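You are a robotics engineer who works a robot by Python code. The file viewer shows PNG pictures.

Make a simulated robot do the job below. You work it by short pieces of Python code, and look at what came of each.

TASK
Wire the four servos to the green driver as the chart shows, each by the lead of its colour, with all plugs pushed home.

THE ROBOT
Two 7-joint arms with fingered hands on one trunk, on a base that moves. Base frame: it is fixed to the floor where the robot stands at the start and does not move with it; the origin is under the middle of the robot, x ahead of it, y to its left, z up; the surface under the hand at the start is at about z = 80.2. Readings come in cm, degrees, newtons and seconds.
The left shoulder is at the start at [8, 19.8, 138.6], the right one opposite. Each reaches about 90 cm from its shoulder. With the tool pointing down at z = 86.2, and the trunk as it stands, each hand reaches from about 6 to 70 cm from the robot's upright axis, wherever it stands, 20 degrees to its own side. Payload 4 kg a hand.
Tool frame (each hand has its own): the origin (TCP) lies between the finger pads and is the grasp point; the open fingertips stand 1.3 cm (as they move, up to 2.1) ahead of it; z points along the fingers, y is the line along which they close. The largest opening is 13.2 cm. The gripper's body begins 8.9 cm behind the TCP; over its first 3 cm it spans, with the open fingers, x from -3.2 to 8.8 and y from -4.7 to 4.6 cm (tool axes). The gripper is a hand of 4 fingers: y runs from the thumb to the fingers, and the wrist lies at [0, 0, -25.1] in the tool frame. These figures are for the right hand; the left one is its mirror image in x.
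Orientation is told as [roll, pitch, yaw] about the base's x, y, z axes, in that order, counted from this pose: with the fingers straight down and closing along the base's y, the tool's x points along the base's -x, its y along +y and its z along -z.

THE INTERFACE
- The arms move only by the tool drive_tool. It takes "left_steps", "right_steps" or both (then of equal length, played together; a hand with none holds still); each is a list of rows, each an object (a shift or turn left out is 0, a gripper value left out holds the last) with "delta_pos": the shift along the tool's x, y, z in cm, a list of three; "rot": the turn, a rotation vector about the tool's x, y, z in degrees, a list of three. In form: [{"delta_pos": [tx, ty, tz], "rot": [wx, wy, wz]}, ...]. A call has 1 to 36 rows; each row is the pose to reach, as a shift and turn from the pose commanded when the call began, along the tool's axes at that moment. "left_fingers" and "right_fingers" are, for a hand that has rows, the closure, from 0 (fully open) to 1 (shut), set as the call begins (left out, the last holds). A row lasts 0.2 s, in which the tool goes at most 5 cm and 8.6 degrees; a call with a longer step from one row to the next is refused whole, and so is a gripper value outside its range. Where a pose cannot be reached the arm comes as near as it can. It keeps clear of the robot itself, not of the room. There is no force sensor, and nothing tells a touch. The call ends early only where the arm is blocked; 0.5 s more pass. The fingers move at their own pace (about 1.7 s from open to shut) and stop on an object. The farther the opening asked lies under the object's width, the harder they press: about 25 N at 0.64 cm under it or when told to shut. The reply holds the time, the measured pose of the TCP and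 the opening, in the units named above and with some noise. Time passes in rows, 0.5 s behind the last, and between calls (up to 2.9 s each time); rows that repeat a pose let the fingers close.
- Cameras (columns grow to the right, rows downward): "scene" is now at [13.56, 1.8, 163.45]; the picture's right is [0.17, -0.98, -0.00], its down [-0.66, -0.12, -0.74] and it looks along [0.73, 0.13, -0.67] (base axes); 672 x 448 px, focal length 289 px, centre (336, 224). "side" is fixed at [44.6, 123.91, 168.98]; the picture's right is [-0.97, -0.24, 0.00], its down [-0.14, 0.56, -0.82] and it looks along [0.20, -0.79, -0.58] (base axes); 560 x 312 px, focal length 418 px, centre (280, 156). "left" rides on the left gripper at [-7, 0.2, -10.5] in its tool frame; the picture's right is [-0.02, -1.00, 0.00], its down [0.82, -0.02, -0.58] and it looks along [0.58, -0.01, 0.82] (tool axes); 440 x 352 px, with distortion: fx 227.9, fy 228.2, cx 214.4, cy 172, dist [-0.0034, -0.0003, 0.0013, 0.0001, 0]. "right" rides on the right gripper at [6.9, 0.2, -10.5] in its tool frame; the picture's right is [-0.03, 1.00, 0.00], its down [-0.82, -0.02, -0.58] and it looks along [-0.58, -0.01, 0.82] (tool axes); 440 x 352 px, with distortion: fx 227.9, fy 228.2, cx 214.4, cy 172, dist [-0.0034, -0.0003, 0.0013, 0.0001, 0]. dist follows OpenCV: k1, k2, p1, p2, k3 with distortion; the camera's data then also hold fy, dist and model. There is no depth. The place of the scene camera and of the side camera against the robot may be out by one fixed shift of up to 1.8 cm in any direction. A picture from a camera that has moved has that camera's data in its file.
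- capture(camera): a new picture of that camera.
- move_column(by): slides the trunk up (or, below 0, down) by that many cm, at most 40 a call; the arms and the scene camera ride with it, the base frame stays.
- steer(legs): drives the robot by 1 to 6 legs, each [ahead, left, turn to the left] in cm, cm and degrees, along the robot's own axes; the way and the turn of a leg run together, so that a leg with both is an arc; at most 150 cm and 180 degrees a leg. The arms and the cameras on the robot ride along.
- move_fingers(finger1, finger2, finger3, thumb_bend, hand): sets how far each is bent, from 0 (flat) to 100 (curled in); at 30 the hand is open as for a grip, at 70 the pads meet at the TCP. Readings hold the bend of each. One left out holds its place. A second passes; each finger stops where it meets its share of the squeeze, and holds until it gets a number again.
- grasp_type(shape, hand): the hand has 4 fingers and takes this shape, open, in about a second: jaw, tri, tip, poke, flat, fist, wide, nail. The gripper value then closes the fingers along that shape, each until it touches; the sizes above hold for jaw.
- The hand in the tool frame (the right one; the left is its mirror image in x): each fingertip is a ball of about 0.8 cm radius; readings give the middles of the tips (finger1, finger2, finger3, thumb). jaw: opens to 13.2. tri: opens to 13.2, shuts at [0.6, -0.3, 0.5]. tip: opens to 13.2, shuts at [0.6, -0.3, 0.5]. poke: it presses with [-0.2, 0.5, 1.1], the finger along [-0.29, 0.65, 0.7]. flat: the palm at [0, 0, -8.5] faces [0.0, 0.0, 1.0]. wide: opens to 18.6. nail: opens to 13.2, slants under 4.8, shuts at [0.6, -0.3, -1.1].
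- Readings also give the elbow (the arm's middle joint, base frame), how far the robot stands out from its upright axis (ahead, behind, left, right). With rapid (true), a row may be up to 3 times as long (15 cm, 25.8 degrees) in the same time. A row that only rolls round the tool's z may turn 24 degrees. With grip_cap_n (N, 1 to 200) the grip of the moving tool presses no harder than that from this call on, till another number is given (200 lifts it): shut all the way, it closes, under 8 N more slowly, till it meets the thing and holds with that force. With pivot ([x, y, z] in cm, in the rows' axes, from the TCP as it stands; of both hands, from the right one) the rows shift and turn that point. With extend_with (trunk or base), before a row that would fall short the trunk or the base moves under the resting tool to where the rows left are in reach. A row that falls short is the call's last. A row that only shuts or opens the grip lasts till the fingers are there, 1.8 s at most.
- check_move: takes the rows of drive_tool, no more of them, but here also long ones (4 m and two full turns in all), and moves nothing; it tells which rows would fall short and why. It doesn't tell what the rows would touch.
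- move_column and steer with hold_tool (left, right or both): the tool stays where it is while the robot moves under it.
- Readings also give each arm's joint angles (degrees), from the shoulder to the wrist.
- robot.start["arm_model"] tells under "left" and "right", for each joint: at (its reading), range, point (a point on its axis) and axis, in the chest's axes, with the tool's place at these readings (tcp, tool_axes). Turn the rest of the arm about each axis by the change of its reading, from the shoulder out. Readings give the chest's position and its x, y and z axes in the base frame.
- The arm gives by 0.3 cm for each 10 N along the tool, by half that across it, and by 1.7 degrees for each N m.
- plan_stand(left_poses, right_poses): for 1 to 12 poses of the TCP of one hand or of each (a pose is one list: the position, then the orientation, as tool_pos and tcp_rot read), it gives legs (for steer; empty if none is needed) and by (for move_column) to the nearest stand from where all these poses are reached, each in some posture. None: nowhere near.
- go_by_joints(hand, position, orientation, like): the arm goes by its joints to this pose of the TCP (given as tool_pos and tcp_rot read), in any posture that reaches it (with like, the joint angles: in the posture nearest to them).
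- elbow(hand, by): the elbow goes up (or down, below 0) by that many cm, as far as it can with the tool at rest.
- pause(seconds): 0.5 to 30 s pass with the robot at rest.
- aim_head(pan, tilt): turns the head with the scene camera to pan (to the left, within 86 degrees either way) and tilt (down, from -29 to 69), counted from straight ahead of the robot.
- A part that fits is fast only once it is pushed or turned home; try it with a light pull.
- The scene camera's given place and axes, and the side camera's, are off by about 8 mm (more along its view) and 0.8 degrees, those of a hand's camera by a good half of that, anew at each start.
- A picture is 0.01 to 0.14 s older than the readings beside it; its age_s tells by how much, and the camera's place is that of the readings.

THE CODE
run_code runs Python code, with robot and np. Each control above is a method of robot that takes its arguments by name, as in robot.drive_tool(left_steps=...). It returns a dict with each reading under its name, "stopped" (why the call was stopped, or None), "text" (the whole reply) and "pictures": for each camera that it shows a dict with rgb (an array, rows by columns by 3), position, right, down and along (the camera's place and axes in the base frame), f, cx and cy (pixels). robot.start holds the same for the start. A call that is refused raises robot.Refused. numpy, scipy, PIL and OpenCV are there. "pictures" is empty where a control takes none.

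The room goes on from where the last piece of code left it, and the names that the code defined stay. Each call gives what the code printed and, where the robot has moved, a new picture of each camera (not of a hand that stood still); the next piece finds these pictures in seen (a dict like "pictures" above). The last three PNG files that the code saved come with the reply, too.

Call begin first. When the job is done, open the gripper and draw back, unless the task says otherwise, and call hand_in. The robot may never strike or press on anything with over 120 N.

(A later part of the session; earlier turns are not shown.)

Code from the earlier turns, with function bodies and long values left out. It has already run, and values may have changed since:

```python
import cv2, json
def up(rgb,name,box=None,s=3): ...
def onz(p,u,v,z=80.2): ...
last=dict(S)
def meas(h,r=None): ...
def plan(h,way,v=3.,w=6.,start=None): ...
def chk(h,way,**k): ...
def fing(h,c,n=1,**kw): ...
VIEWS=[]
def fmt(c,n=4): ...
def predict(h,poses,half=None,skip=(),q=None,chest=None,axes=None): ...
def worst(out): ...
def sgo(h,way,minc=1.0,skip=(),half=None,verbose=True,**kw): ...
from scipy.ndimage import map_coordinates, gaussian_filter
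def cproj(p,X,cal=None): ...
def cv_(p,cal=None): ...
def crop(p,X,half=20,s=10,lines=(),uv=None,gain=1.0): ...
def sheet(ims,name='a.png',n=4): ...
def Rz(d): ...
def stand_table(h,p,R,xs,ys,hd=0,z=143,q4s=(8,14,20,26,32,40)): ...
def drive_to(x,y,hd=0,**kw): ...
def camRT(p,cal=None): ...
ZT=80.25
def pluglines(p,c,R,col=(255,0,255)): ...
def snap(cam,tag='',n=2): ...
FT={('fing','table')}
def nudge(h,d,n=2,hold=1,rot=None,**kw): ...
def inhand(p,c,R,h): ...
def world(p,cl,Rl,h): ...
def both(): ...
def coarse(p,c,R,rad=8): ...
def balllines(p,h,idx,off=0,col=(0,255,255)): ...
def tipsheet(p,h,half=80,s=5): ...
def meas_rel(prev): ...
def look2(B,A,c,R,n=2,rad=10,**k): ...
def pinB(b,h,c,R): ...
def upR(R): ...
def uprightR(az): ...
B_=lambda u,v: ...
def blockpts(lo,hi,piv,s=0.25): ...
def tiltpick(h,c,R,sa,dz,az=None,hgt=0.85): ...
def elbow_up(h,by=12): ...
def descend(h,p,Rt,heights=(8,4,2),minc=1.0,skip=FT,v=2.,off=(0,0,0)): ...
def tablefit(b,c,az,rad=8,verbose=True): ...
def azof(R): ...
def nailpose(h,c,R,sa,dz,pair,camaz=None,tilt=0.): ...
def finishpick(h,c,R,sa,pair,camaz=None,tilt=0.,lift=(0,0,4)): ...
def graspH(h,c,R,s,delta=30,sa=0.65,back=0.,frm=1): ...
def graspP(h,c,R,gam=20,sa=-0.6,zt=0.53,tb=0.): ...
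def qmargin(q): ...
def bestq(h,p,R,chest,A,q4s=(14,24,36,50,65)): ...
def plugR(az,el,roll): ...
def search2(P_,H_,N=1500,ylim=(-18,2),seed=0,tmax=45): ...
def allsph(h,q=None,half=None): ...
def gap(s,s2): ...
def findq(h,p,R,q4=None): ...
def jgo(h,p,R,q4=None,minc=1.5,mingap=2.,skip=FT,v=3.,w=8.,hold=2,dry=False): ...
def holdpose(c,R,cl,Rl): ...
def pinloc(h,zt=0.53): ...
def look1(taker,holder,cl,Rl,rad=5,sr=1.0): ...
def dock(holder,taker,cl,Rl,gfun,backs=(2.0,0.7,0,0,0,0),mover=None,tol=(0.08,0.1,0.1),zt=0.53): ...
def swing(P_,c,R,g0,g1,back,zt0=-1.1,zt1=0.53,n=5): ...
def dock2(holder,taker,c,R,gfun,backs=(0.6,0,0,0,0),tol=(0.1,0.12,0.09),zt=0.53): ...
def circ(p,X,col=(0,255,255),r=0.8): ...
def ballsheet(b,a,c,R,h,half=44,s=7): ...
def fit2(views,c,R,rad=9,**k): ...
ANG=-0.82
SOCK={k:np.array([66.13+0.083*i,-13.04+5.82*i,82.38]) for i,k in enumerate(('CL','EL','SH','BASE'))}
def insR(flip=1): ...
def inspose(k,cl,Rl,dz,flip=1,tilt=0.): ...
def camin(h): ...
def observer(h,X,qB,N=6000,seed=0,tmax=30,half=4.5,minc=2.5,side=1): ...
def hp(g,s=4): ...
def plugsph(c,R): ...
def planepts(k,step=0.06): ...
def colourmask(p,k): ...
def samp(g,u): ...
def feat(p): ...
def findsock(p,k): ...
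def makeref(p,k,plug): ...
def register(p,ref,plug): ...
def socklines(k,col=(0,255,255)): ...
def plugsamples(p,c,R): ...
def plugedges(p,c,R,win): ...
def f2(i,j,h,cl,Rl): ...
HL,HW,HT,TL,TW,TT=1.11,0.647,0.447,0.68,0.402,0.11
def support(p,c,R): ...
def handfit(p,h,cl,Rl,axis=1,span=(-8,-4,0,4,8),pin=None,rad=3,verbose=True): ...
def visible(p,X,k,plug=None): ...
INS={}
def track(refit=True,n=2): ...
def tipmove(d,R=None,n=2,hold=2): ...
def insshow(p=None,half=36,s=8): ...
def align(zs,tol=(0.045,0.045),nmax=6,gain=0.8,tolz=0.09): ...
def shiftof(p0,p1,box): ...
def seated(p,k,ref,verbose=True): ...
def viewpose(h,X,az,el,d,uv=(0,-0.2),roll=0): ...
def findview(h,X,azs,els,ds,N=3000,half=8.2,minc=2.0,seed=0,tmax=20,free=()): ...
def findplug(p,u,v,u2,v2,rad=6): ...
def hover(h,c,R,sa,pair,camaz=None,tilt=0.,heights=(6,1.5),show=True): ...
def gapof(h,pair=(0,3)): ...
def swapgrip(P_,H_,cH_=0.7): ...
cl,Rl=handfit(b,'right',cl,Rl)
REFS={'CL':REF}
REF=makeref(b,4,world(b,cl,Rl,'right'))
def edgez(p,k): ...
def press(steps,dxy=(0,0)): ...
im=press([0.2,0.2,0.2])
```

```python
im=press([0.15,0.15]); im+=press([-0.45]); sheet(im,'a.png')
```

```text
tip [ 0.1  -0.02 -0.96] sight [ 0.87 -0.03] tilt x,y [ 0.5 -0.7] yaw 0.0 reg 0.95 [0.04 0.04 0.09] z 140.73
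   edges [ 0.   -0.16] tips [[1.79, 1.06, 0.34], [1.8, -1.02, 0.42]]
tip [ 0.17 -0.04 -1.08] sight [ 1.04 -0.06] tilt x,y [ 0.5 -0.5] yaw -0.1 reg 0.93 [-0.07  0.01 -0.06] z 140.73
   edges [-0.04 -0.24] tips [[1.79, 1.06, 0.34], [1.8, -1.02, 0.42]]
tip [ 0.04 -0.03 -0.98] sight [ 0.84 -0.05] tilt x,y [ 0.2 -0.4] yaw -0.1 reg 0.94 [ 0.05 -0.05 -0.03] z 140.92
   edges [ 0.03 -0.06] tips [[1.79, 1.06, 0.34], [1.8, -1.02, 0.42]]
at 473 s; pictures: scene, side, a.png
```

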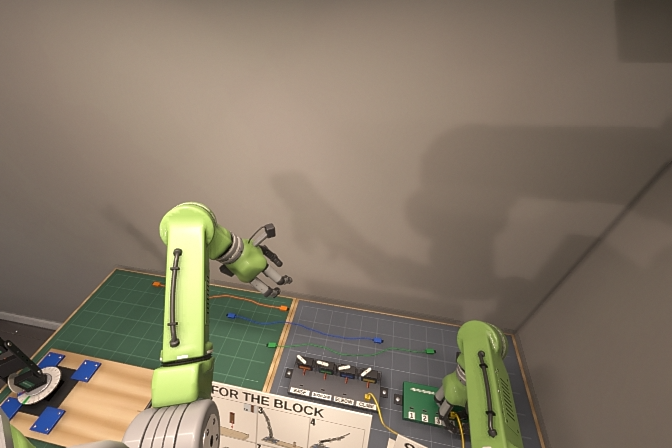

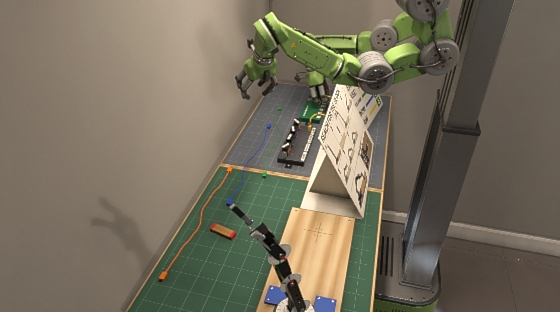

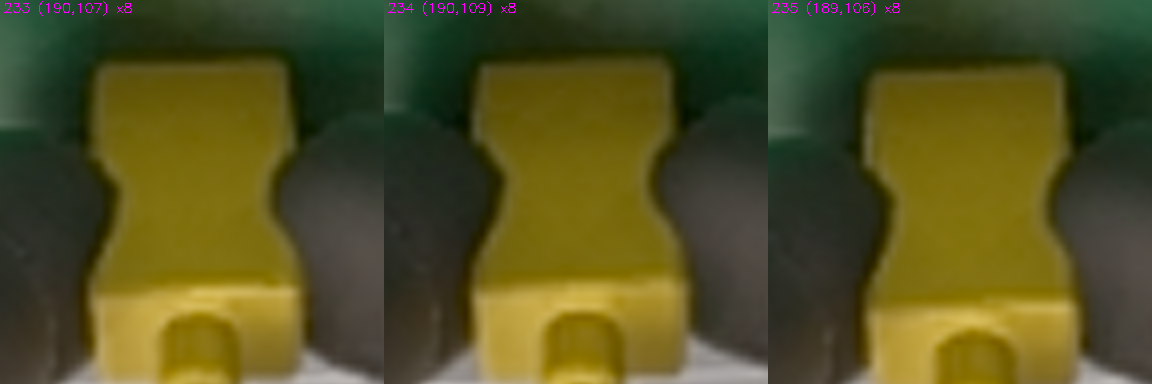

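```python
fing('right',0.75); p=snap('right','',2); register(p,REF,(SOCK[4]+[0,0,HL],insR())); print(edgez(p,4)); im=[cv2.resize(p['rgb'].astype(np.uint8),None,fx=2,fy=2,interpolation=cv2.INTER_CUBIC)]
nudge('right',[0,0,0.8],n=2); fing('right',0.35); p=snap('right','',2); im.append(cv2.resize(p['rgb'].astype(np.uint8),None,fx=2,fy=2,interpolation=cv2.INTER_CUBIC)); sheet(im,'b.png')
```

```text
[ 0.05 -0.07]
at 476 s; pictures: scene, right, side, b.png
```

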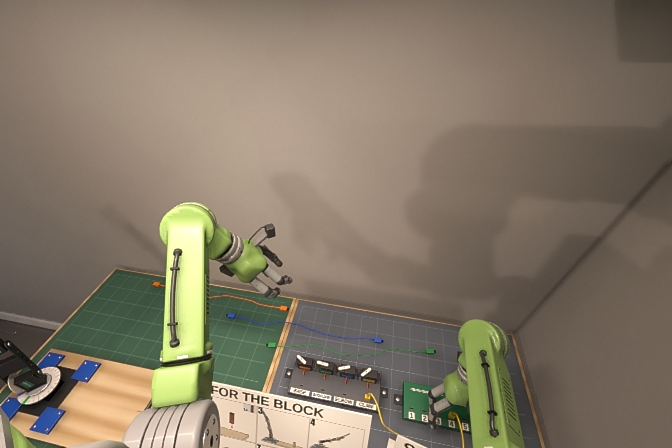

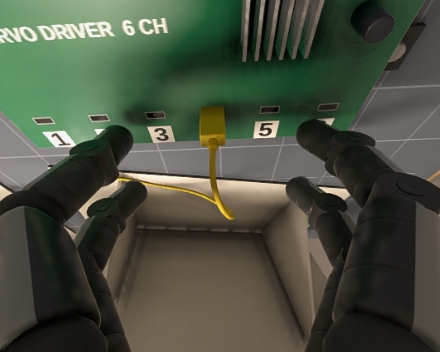

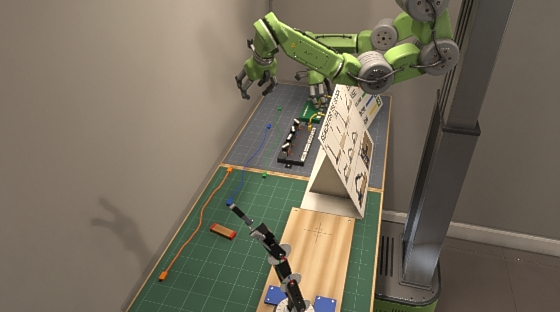

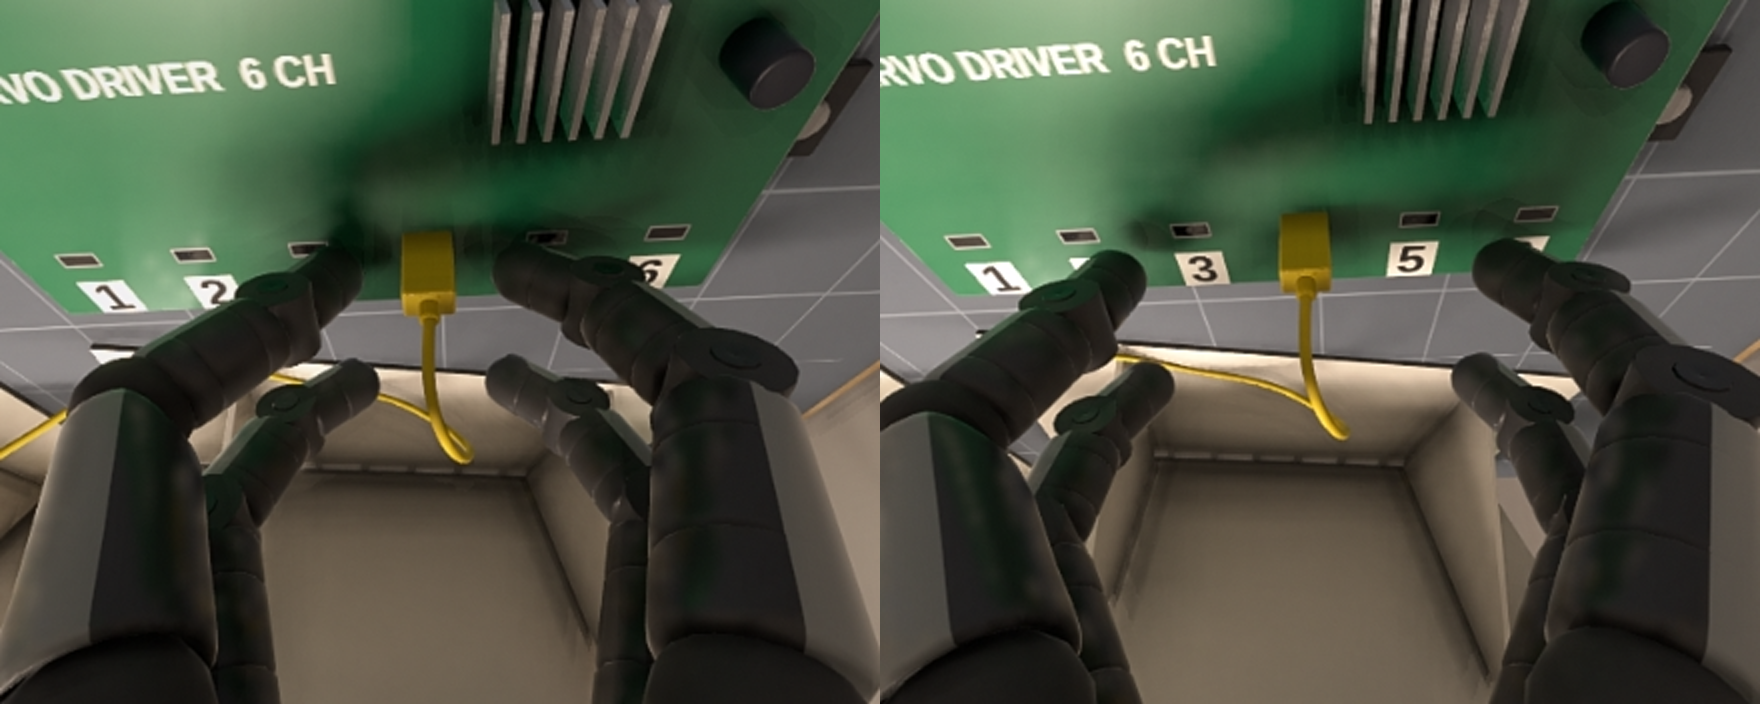

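```python
p,Rt=meas('right')
sgo('right',[(p+[1.5,0,3],Rt),(p+[5,0,6.5],Rt)],skip=FT,v=1.5,hold=2)
p4=snap('right','',3); print(register(p4,REFS[4],(SOCK[4]+[0,0,HL],insR()))); print('4',edgez(p4,4))
p,Rt=meas('right')
sgo('right',[(p+[0,0,2],Rt),(p+(SOCK['CL']-SOCK[4])+[0,0,2],Rt),(p+(SOCK['CL']-SOCK[4])+[-1,0,0],Rt)],skip=FT,v=2.5,hold=2)
pc=snap('right','',3); print(register(pc,REFS['CL'],(SOCK['CL']+[0,0,HL],insR()))); print('CL',edgez(pc,'CL'))
sheet([crop(p4,SOCK[4]+[0,0,1],20,12,gain=1.5),crop(p4,SOCK[4]+[0,0,1],20,12,[pluglines(p4,SOCK[4]+[0,0,HL],insR())],gain=1.5),crop(pc,SOCK['CL']+[0,0,1],20,12,gain=1.5),crop(pc,SOCK['CL']+[0,0,1],20,12,[pluglines(pc,SOCK['CL']+[0,0,HL],insR())],gain=1.5)],'a.png')
```

```text
right [ 69.31 -33.74  91.88] [  0.7 -19.7 178. ] q [   5.  -18.   79.   28.   51. -138.  139.] pred [   6.  -18.   78.   28.   51. -139.  139.] z 140.84 | fing-driver 6.3, upper-chart2 10.0, fore-chart2 10.4
(array([-0.01, -0.03,  0.06]), np.float32(0.94093996))
4 [ 0.04 -0.05]
right [ 68.28 -12.87  91.66] [  0.7 -19.7 178. ] q [ -23.  -11.   81.   14.   53. -128.  160.] pred [ -22.  -10.   78.   18.   55. -131.  162.] z 140.86 | fing-servo 2.8, fore-chart 7.7, upper-chart 8.0
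(array([ 0.21, -0.11,  0.2 ]), np.float32(0.93329585))
CL [ 0.06 -0.03]
at 481 s; pictures: scene, right, side, a.png
```

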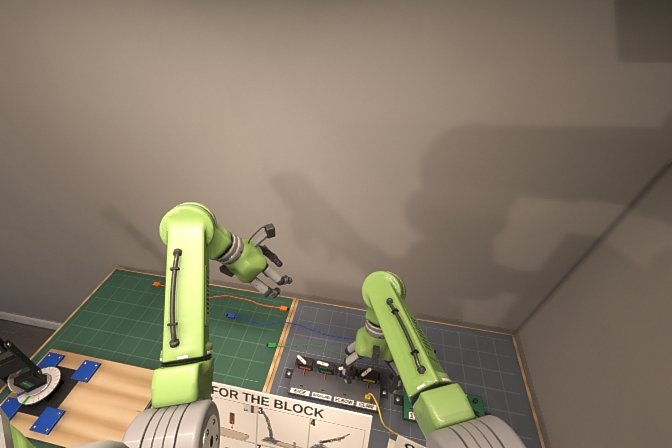

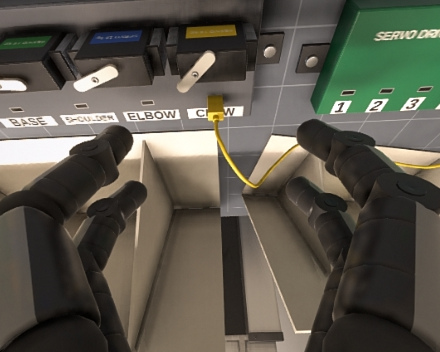

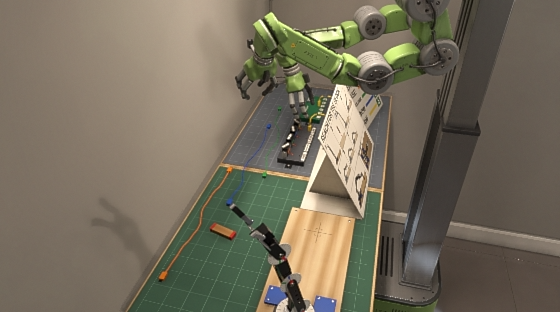

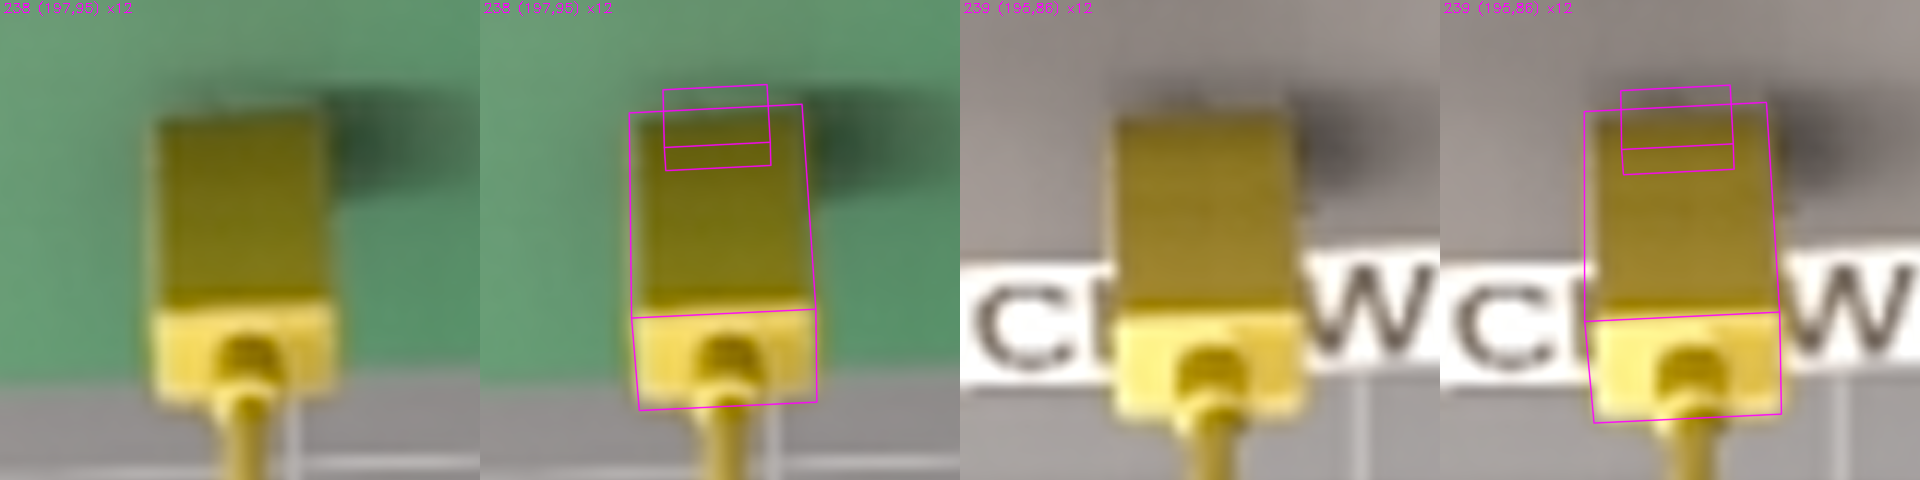

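```python
p,Rt=meas('right'); sgo('right',[(p+[4,0,6],Rt)],skip=FT,v=2.)
for name,c_,az in (('greenL',[76.05,16.4,ZT+HT],90),('blueL',[83,32.1,ZT+HT],90)):
    for tilt in (0,):
        p,Rt=nailpose('right',np.array(c_),plugR(az,0,0),-0.68,0,1,None,tilt); print(name,tilt,p)
        stand_table('right',p,Rt,[18,22,26,30,34],[0,8,16,24,32],z=141)
```

```text
right [ 72.43 -12.75  97.64] [  0.7 -19.7 178. ] q [ -21.    0.   84.    5.   58. -136.  165.] pred [ -21.    0.   83.    6.   59. -137.  165.] z 140.86 | neck-wall 8.0, cam-wall 8.2, fore-wall 8.8
greenL 0 [76.05 13.92 79.92]
   x: [18, 22, 26, 30, 34]
   0     -         -         -      2.4/-0.9  2.3/-1.1
   8     -      2.1/-0.3  0.8/-2.8  0.6/-3.0  0.9/-2.7
  16  2.0/-0.4  0.4/-3.3 -0.0/-3.9  0.0/-4.0  0.4/-3.5
  24  0.7/-2.7 -0.0/-3.4 -0.1/-3.6  0.1/-3.6  0.6/-3.1
  32  0.3/-3.1 -0.2/-3.8 -0.3/-3.9  0.1/-3.6  0.7/-3.0
blueL 0 [83.   29.62 79.92]
   x: [18, 22, 26, 30, 34]
   0     -         -         -         -         -    
   8     -         -         -         -         -    
  16     -         -         -         -      8.2/ 5.9
  24     -         -         -      6.0/ 2.8  5.4/ 0.9
  32     -         -      5.0/ 1.9  4.1/-0.2  3.9/-0.5
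at 483 s; pictures: scene, right, side
```

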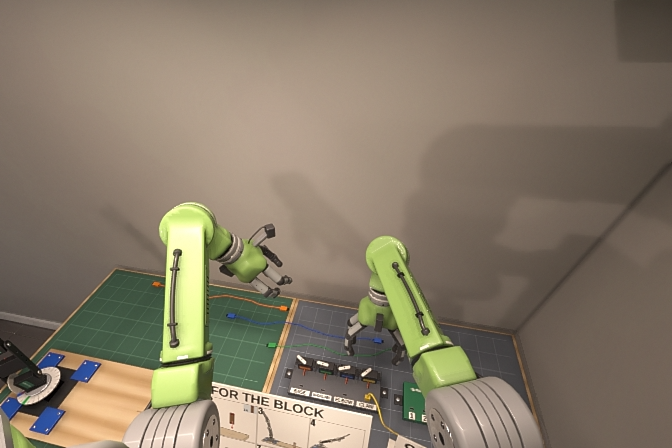

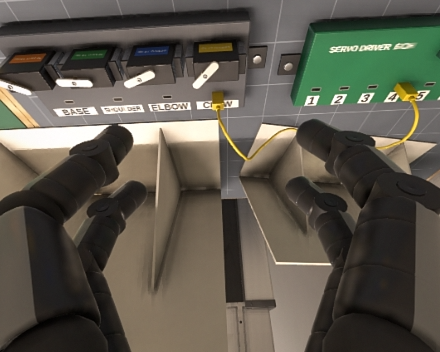

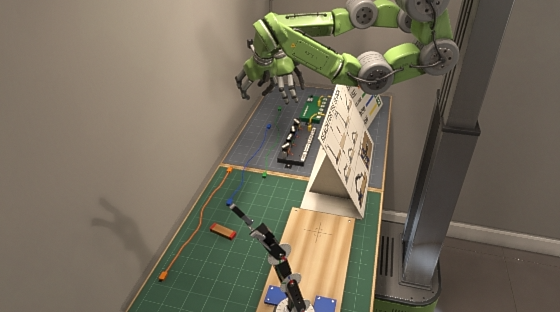

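```python
v182=[v for v in (VIEWS.values() if isinstance(VIEWS,dict) else VIEWS) if v.get('id')==182][0]
cB,RB=findplug(v182,269,115,256,116); cG,RG=findplug(v182,141,111,128,113)
print(cB,azof(RB),cG,azof(RG))
res=hover('right',cB,RB,-0.65,-1,azof(RB)+180,tilt=3)
```

```text
plug c [ 83.03 -14.79  80.69] axis [-0.043, -0.999, -0.001] w [0.998, -0.043, 0.036] n [63] res [0.17] sd [0.02 0.02 0.04 2.58 2.42 1.04] off []
plug c [ 82.34 -30.23  80.69] axis [0.174, -0.983, -0.053] w [0.985, 0.174, 0.012] n [65] res [0.14] sd [0.03 0.02 0.04 2.63 1.84 0.87] off []
[ 83.03 -14.79  80.69] -92.46760384276185 [ 82.34 -30.23  80.69] -79.94900700650737
right [ 81.91 -12.15  91.11] err 0.3 q [ -20.    6.   52.   37.   40. -113.   59.] plan [ -20.    3.   66.   18.   35. -104.   54.] z 140.86 fing-wall 5.9, neck-wall 6.9 | path fing-servo 5.9 gap 13.4
right [ 83.09 -12.31  81.4 ] [  0.    2.9 -92.5] q [-19.  20.  37.  14.  26. -82.  44.] pred [-19.  22.  34.  13.  26. -81.  43.] z 142.05 | fing-servo 4.7, fing-wall 4.7, neck-wall 5.7
plug c [ 82.97 -14.79  80.72] axis [-0.024, -1.0, -0.015] w [1.0, -0.024, 0.0] n [137] res [0.21] sd [0.03 0.01 0.04 1.09 0.34 0.29] off []
left [  18.  -21.   74.   68.   80. -136.   85.] z 142.05 fing-wall 8.8, upper-chart 8.8, fore-chart 9.2
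right [-19.  20.  37.  14.  26. -82.  44.] z 142.05 fing-servo 4.7, fing-wall 4.7, neck-wall 5.7
at 494 s; pictures: scene, right, side, b.png
```

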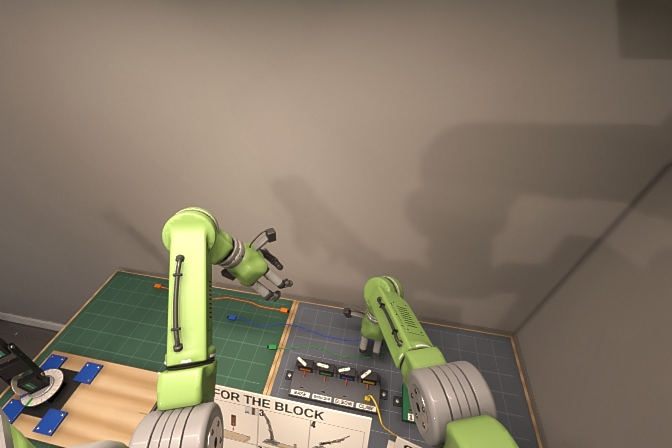

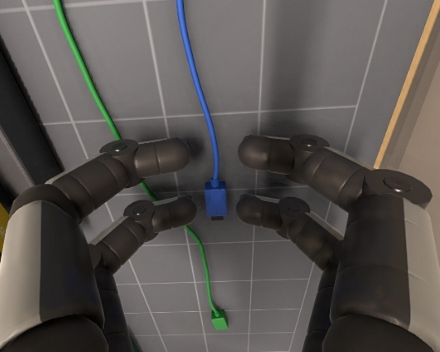

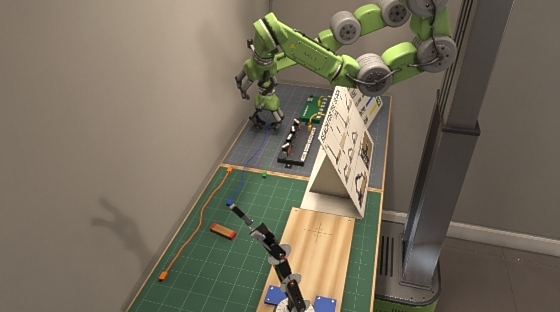

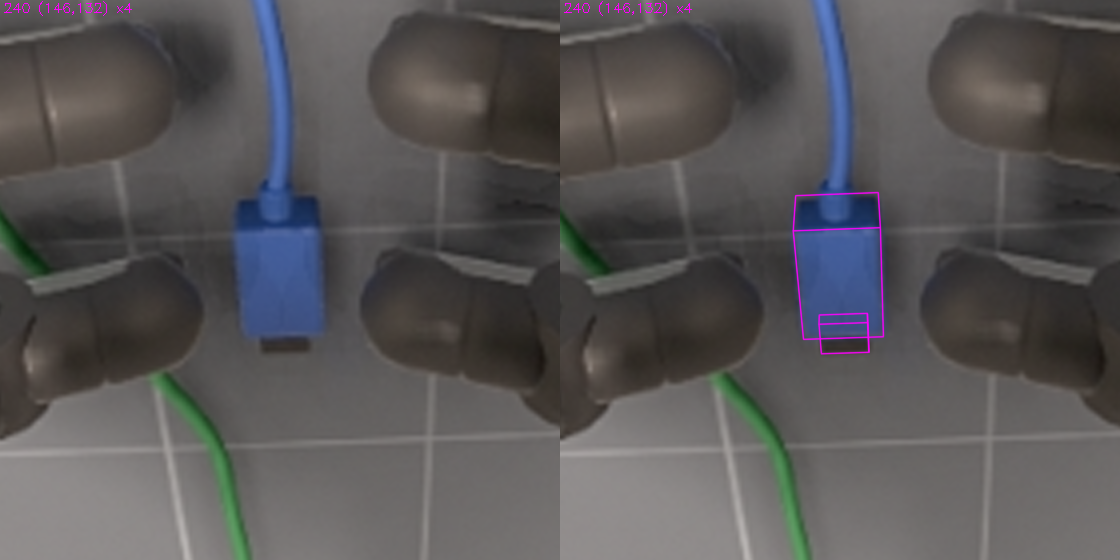

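```python
bb=snap('right','',1); print([onz(cv_(bb),u,v,ZT+.15) for u,v in ((120,138),(150,192),(190,229),(202,245))])
cl,Rl=finishpick('right',*res,-0.65,-1,azof(res[1])+180,tilt=3,lift=(0,0,2.5))
p,Rt=meas('right'); print(p)
for tgt in ([86,-42.5],[86,-40]):
    pp=np.array([tgt[0],tgt[1],p[2]]); o=predict('right',plan('right',[(pp,Rt)],3,8)[2],skip=FT); print(tgt,fmt(worst(o)),o[-1][0].round(),chk('right',[(pp,Rt)])[:80])
```

```text
[array([ 77.97, -10.4 ,  80.4 ]), array([ 78.78, -14.23,  80.4 ]), array([ 80.91, -17.75,  80.4 ]), array([ 81.6 , -19.52,  80.4 ])]
pick err [-0.07  0.07 -0.01] height 0.34
touch z 79.96 wanted 80.02
[[1.85, 0.54, -1.09], [-1.83, 1.24, -1.19], [-1.84, -1.27, -1.19], [1.72, -0.77, -1.03]]
[[1.85, 0.54, -1.09], [-1.83, 1.24, -1.19], [-1.84, -1.27, -1.19], [1.72, -0.77, -1.03]]
plug c [ 83.08 -14.92  83.28] axis [0.01, -1.0, 0.027] w [0.999, 0.009, -0.047] n [98] res [0.13] sd [0.05 0.01 0.06 1.27 0.42 0.37] off []
in hand [-2.5   0.04 -0.89] [[-1.0, 0.03, 0.09], [0.03, 1.0, 0.05], [-0.08, 0.05, -1.0]] pinch in plug [-0.64 -0.05  0.35]
[ 83.   -12.2   82.43]
[86, -42.5] fing-wall 1.7, neck-wall 2.7, body-wall 2.7, fore-wall 3.5 [ 16.  26.  30.  18.  30. -89.  11.] every row is in reach
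[86, -40] fing-wall 1.7, neck-wall 2.7, body-wall 2.7, fore-wall 3.5 [ 13.  23.  33.  19.  30. -90.  14.] every row is in reach
at 500 s; pictures: scene, right, side, a.png
```

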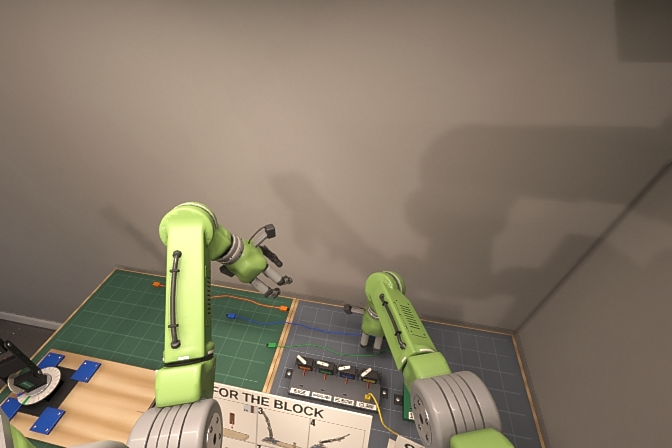

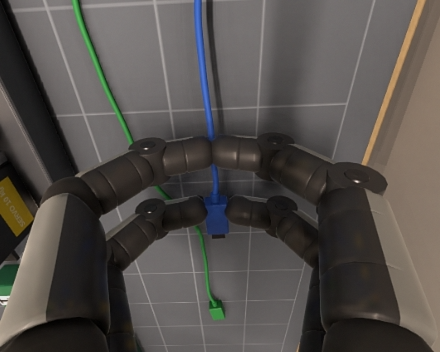

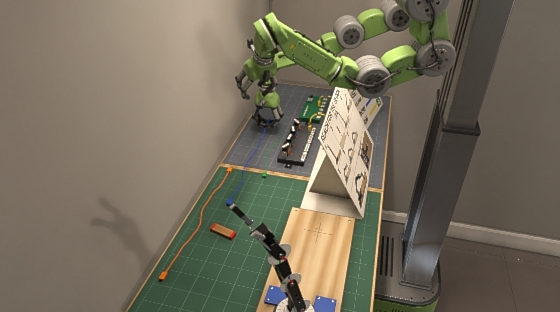

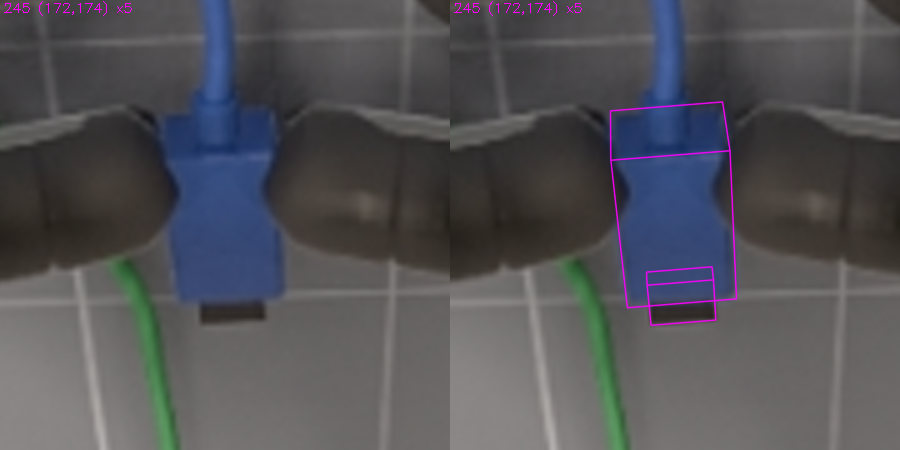

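```python
p,Rt=meas('right')
sgo('right',[([85.5,-24,p[2]+0.7],Rt),([85.5,-42.5,p[2]+0.7],Rt)],skip=FT,v=1.3,hold=2)
s_=snap('scene','',2); up(s_['rgb'],'b.png',(200,270,540,448),4.5)
b=snap('right','',2); cw,Rw=fit2([b],*world(b,cl,Rl,'right'),sp=(.2,.2,.08),sr=(5,15,5)); print(inhand(b,cw,Rw,'right'))
```

```text
right [ 85.52 -42.81  83.04] [  0.1   3.3 -91.5] q [ 16.  23.  35.  18.  30. -91.  11.] pred [ 16.  23.  34.  19.  30. -91.  12.] z 140.88 | fing-wall 2.3, body-wall 3.4, neck-wall 3.4
plug c [ 85.57 -45.47  83.71] axis [0.019, -1.0, 0.021] w [1.0, 0.019, -0.022] n [100] res [0.21] sd [0.06 0.01 0.06 1.09 0.41 0.36] off []
(array([-2.48,  0.02, -0.91]), array([[-1.  ,  0.04,  0.08],
       [ 0.05,  1.  ,  0.02],
       [-0.08,  0.03, -1.  ]]))
at 506 s; pictures: scene, right, side, b.png
```

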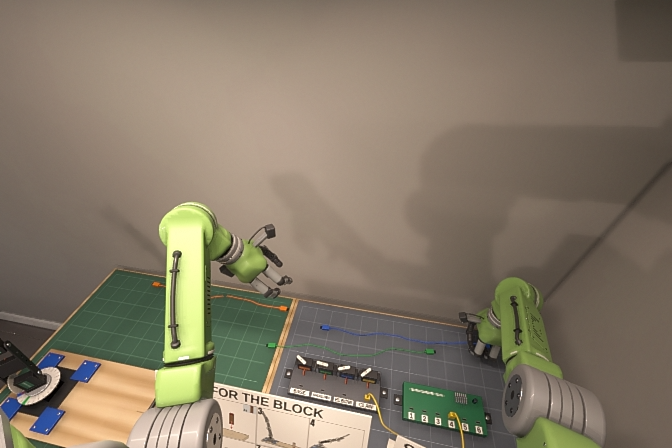

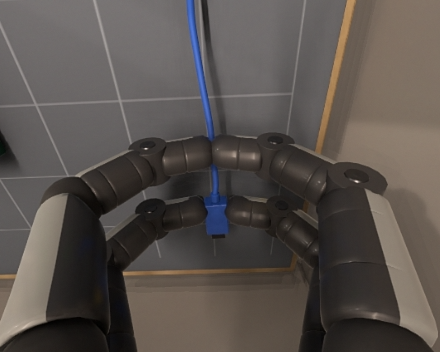

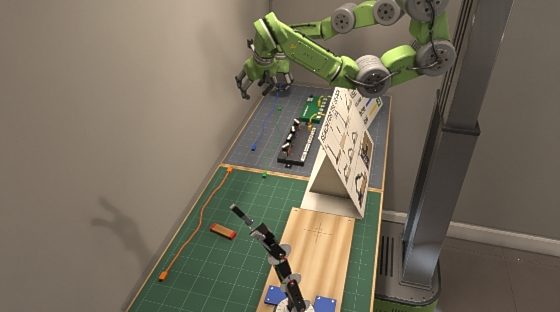

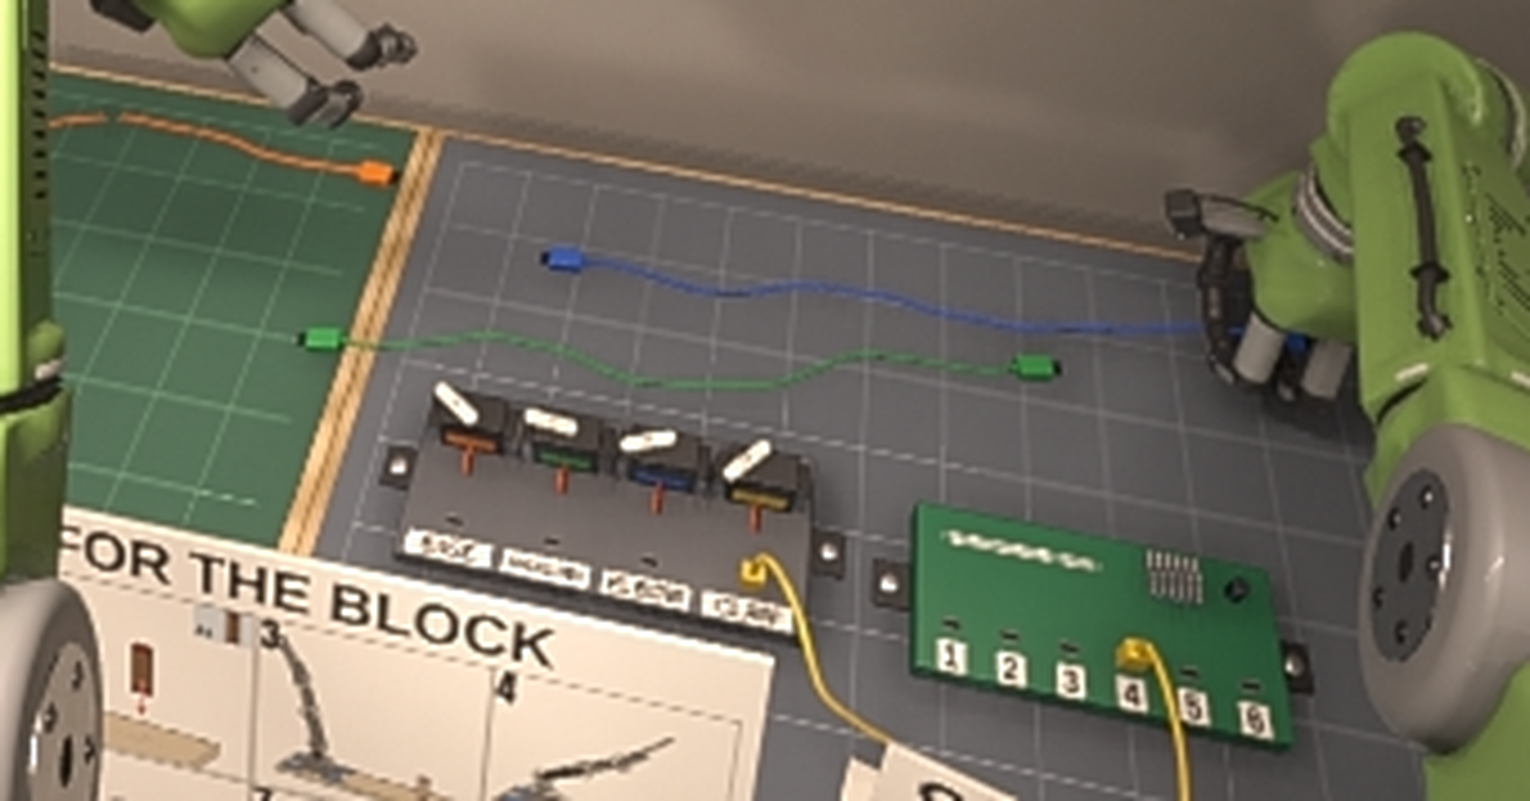

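```python
def putdown(h):
    p,Rt=meas(h); nudge(h,[0,0,80.08-p[2]],n=5,hold=2); fing(h,0.84); nudge(h,[0,0,1.5],n=3,hold=1)
    b=snap(h,'',1); p,Rt=meas(h); sgo(h,[(p+[-1.5,0,8],Rt)],skip=FT,v=2,minc=0.5,verbose=False); return b
b=putdown('right')
s_=snap('scene','',2); X=onz(cv_(s_),200+564/4.5-.5,270+260/4.5-.5,ZT+.6); X2=onz(cv_(s_),200+545/4.5-.5,270+258/4.5-.5,ZT+.5); print(X,X2)
p,Rt=nailpose('right',X,plugR(90,0,0),-0.68,0,1); stand_table('right',p,Rt,[26,28,30,32],[-10,-6,-2],z=141); print({k:v for k,v in last.items() if 'stand' in k or 'robot' in k})
jgo('right',p+[-2,-2,11],Rt,dry=True)
```

```text
[85.93  3.16 80.85] [85.9   4.51 80.75]
   x: [26, 28, 30, 32]
 -10     -         -         -         -    
  -6     -         -         -      9.3/ 6.4
  -2     -         -      8.6/ 5.9  7.6/ 2.6
{'robot x, y, heading': [28.07, -9.99, -0.2], 'stands out': [63.1, 27.5, 37.9, 39.7]}
dry right [ -31.   32.   34.   18.   31. -101.   62.] fing-wall -0.7, neck-wall 0.1, body-wall 0.3, fore-wall 0.9 gap 5.8 z 90..91
at 511 s; pictures: scene, right, side
```

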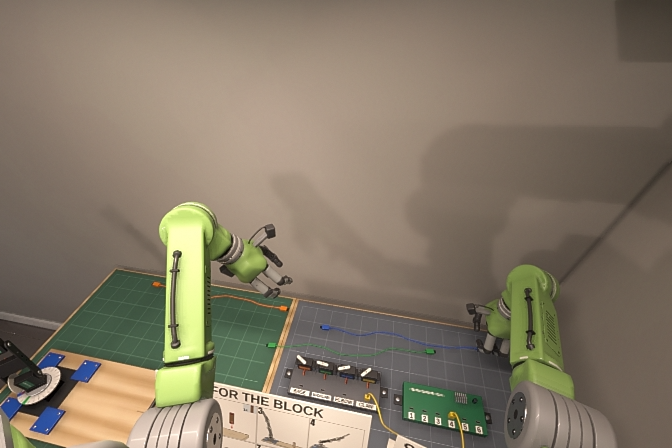

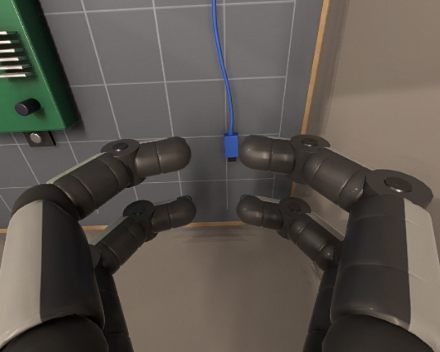

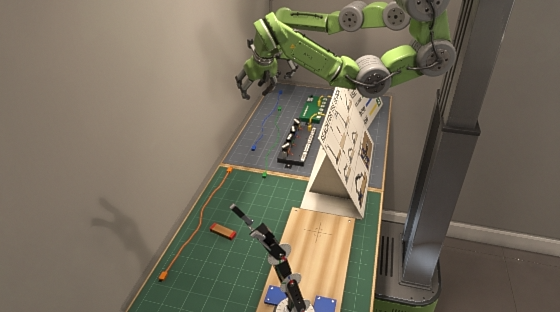

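```python
p,Rt=meas('right'); sgo('right',[([80,-20,94],Rt)],skip=FT,v=3.)
s_=snap('scene','',2); XG=onz(cv_(s_),200+320/4.5-.5,270+339/4.5-.5,ZT+.6); XG2=onz(cv_(s_),200+1035/4.5-.5,270+368/4.5-.5,ZT+.6); print(XG-[76.05,16.4,0],XG2-[82.34,-30.23,0])
X=X-(XG-[76.05,16.4,XG[2]])*0.7-(XG2-[82.34,-30.23,XG[2]])*0.3; print(X)
p,Rt=nailpose('right',X,plugR(90,0,0),-0.68,0,1); stand_table('right',p,Rt,[26,28,30],[-10,-6,-2,2],z=141); stand_table('right',p,Rt,[26,28,30],[-10,-6,-2,2],z=138)
l_=snap('left','',2); up(l_['rgb'],'a.png',s=2.5); print(cproj(l_,X))
```

```text
right [ 79.76 -19.95  94.34] [  0.2   3.3 -91.5] q [ -11.  -12.   81.   24.   40. -112.   49.] pred [ -11.  -10.   78.   25.   40. -112.   49.] z 141.01 | fing-wall 8.2, fing-servo 9.1, neck-wall 9.2
[ 1.54  1.69 80.85] [ 1.51  1.51 80.85]
[84.39  1.52 80.85]
   x: [26, 28, 30]
 -10     -         -         -    
  -6     -         -      7.6/ 4.4
  -2     -      7.0/ 4.4  6.2/ 1.9
   2  7.0/ 4.4  5.8/ 1.7  5.3/ 0.9
   x: [26, 28, 30]
 -10     -         -      7.0/ 4.4
  -6     -      6.1/ 2.7  5.3/ 0.7
  -2  5.7/ 2.3  4.7/ 0.2  4.2/-0.7
   2  4.4/ 0.1  3.8/-0.8  3.5/-1.3
[[234.02  96.68]]
at 514 s; pictures: scene, right, side, a.png
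```

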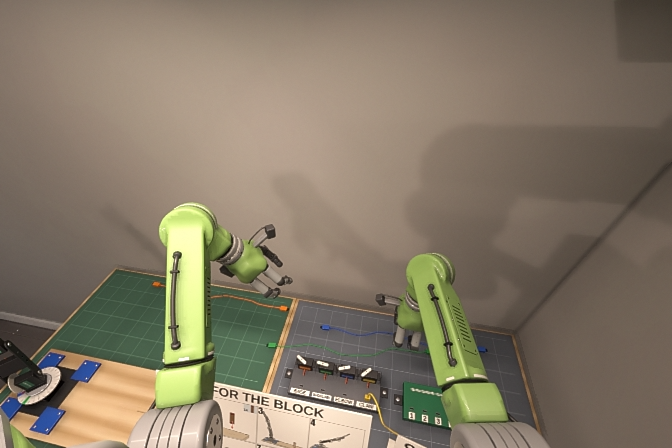

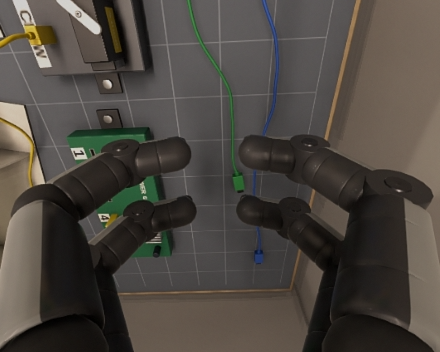

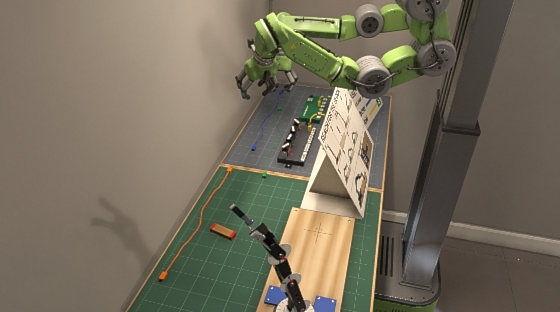

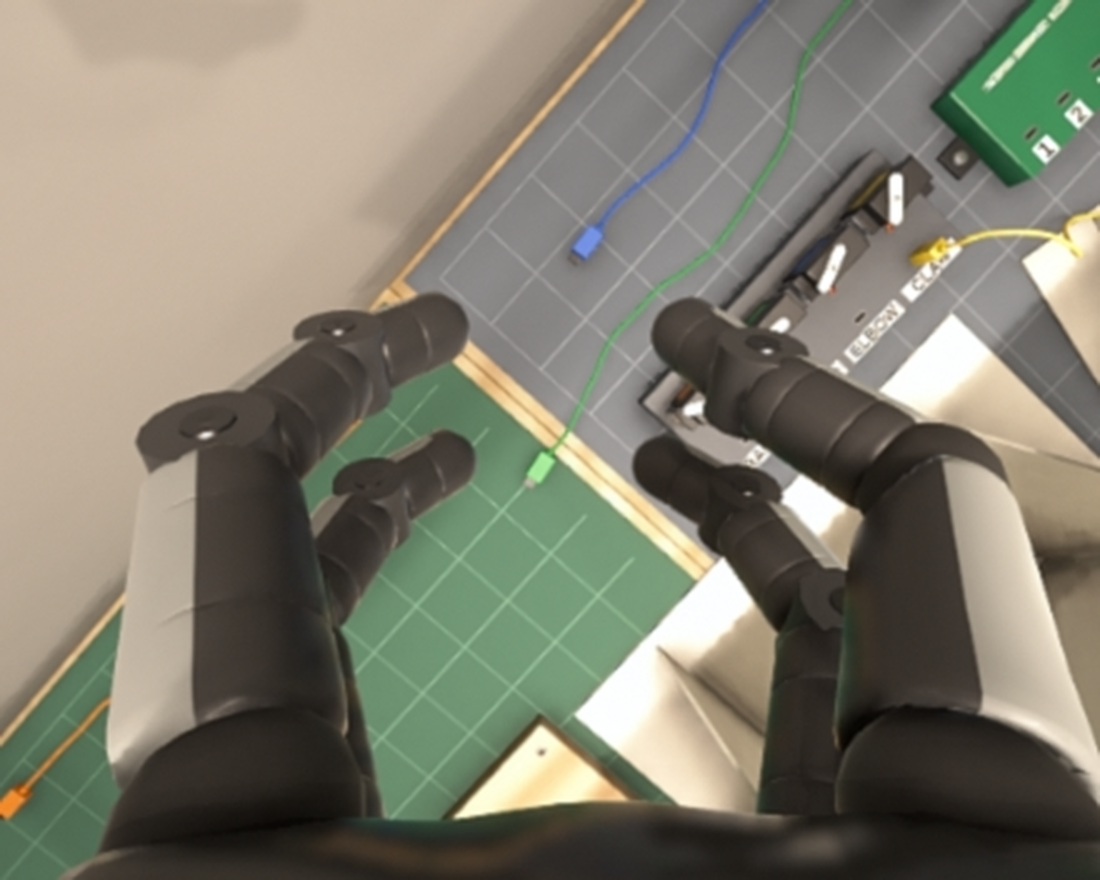

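```python
cB,RB=findplug(l_,586/2.5-.5,242/2.5-.5,575/2.5-.5,260/2.5-.5); print(cB,azof(RB))
drive_to(28.1,-1.8); both()
res=hover('right',cB,RB,-0.68,1,None,tilt=3)
```

```text
plug c [84.33  1.5  80.69] axis [-0.047, 0.999, 0.005] w [-0.999, -0.047, -0.001] n [38] res [0.18] sd [0.03 0.03 0.04 2.89 2.96 1.92] off []
[84.33  1.5  80.69] 92.72151499503333
base [28.4, -1.76, 0.0] None
left [  18.  -21.   76.   67.   81. -138.   87.] z 140.9 upper-chart 8.3, fore-chart 8.7, fing-wall 8.8
right [ -11.  -12.   81.   24.   40. -112.   49.] z 140.9 upper-chart 6.9, fore-chart 7.3, fing-servo 7.9
right [82.89 -0.96 90.93] err 0.1 q [ -25.   15.   56.   13.   30. -103.   55.] plan [ -25.   15.   53.   18.   31. -105.   56.] z 141.01 fing-wall 4.9, neck-wall 5.9 | path fing-wall 4.7 gap 10.8
right [84.26 -1.17 81.61] [ -0.1  -2.9 -87.2] q [-24.  34.  24.  11.  21. -82.  46.] pred [-24.  41.  13.  11.  19. -79.  45.] z 141.26 | fing-wall 3.3, body-wall 4.3, neck-wall 4.4
plug c [84.46  1.33 80.67] axis [-0.045, 0.999, 0.03] w [-0.998, -0.043, -0.053] n [148] res [0.22] sd [0.02 0.   0.03 0.9  0.85 0.24] off []
left [  18.  -25.   83.   61.   77. -133.   82.] z 141.26 fing-wall 8.7, upper-chart 9.4, fore-chart 9.8
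right [-24.  34.  24.  11.  21. -82.  46.] z 141.26 fing-wall 3.3, body-wall 4.3, neck-wall 4.4
at 526 s; pictures: scene, right, left, side, b.png
```

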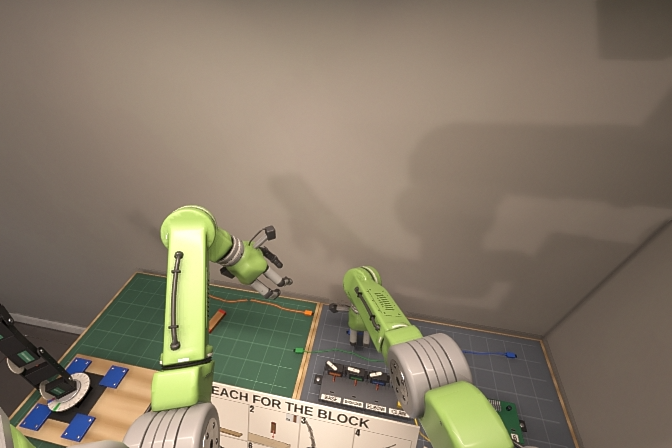

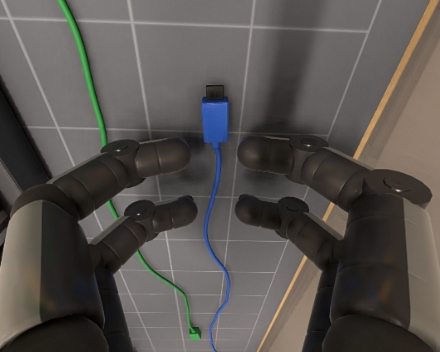

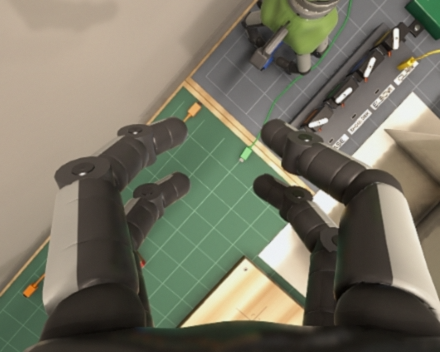

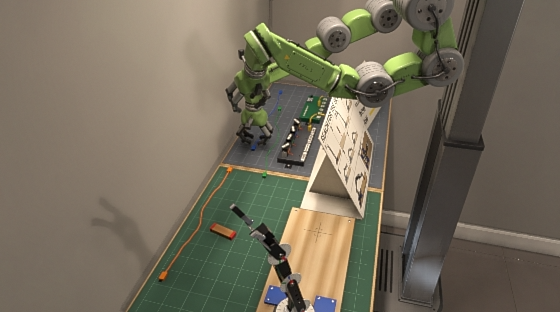

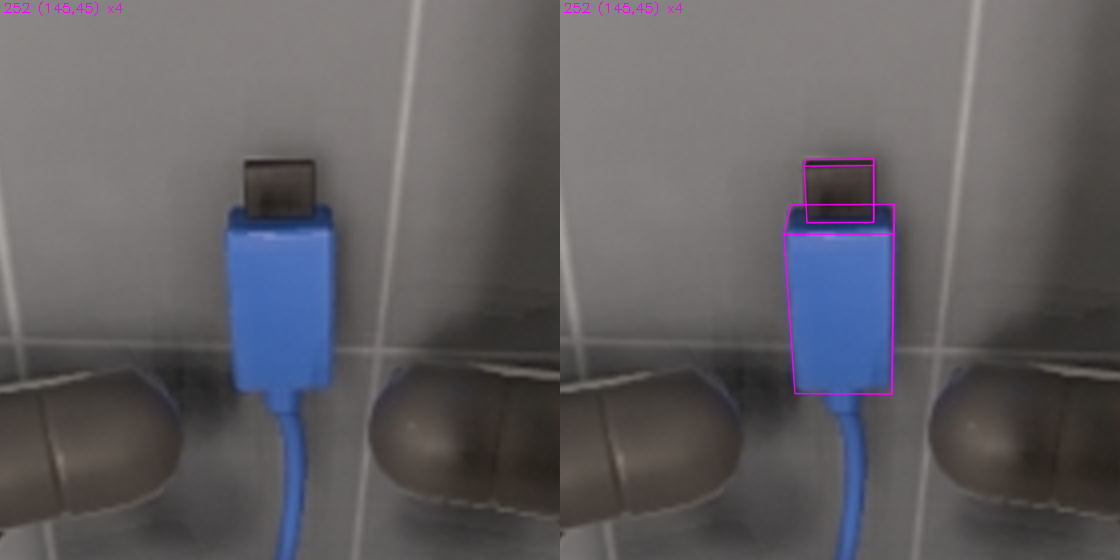

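```python
cl,Rl=finishpick('right',*res,-0.68,1,None,tilt=3,lift=(-1,-1,4)); both()
```

```text
pick err [-0.   -0.06  0.05] height 0.26
touch z 79.88 wanted 80.02
[[1.84, 1.16, -1.07], [-1.85, 0.61, -1.16], [-1.8, -0.71, -1.19], [1.77, -1.35, -1.1]]
[[1.84, 1.16, -1.07], [-1.85, 0.61, -1.16], [-1.81, -0.7, -1.14], [1.79, -1.17, -1.08]]
plug c [83.53  0.37 84.57] axis [-0.04, 0.998, 0.039] w [-0.998, -0.038, -0.057] n [129] res [0.15] sd [0.02 0.01 0.03 0.93 0.62 0.31] off []
in hand [ 2.58  0.07 -0.79] [[1.0, -0.01, -0.09], [-0.01, -1.0, -0.05], [-0.09, 0.05, -0.99]] pinch in plug [-0.73  0.06  0.36]
left [  18.  -25.   83.   61.   78. -133.   82.] z 140.86 fing-wall 8.8, upper-chart 9.3, fore-chart 9.7
right [-24.  22.  40.  12.  23. -90.  49.] z 140.86 fing-wall 4.3, fing-servo 5.2, body-wall 5.3
at 532 s; pictures: scene, right, side, a.png
```

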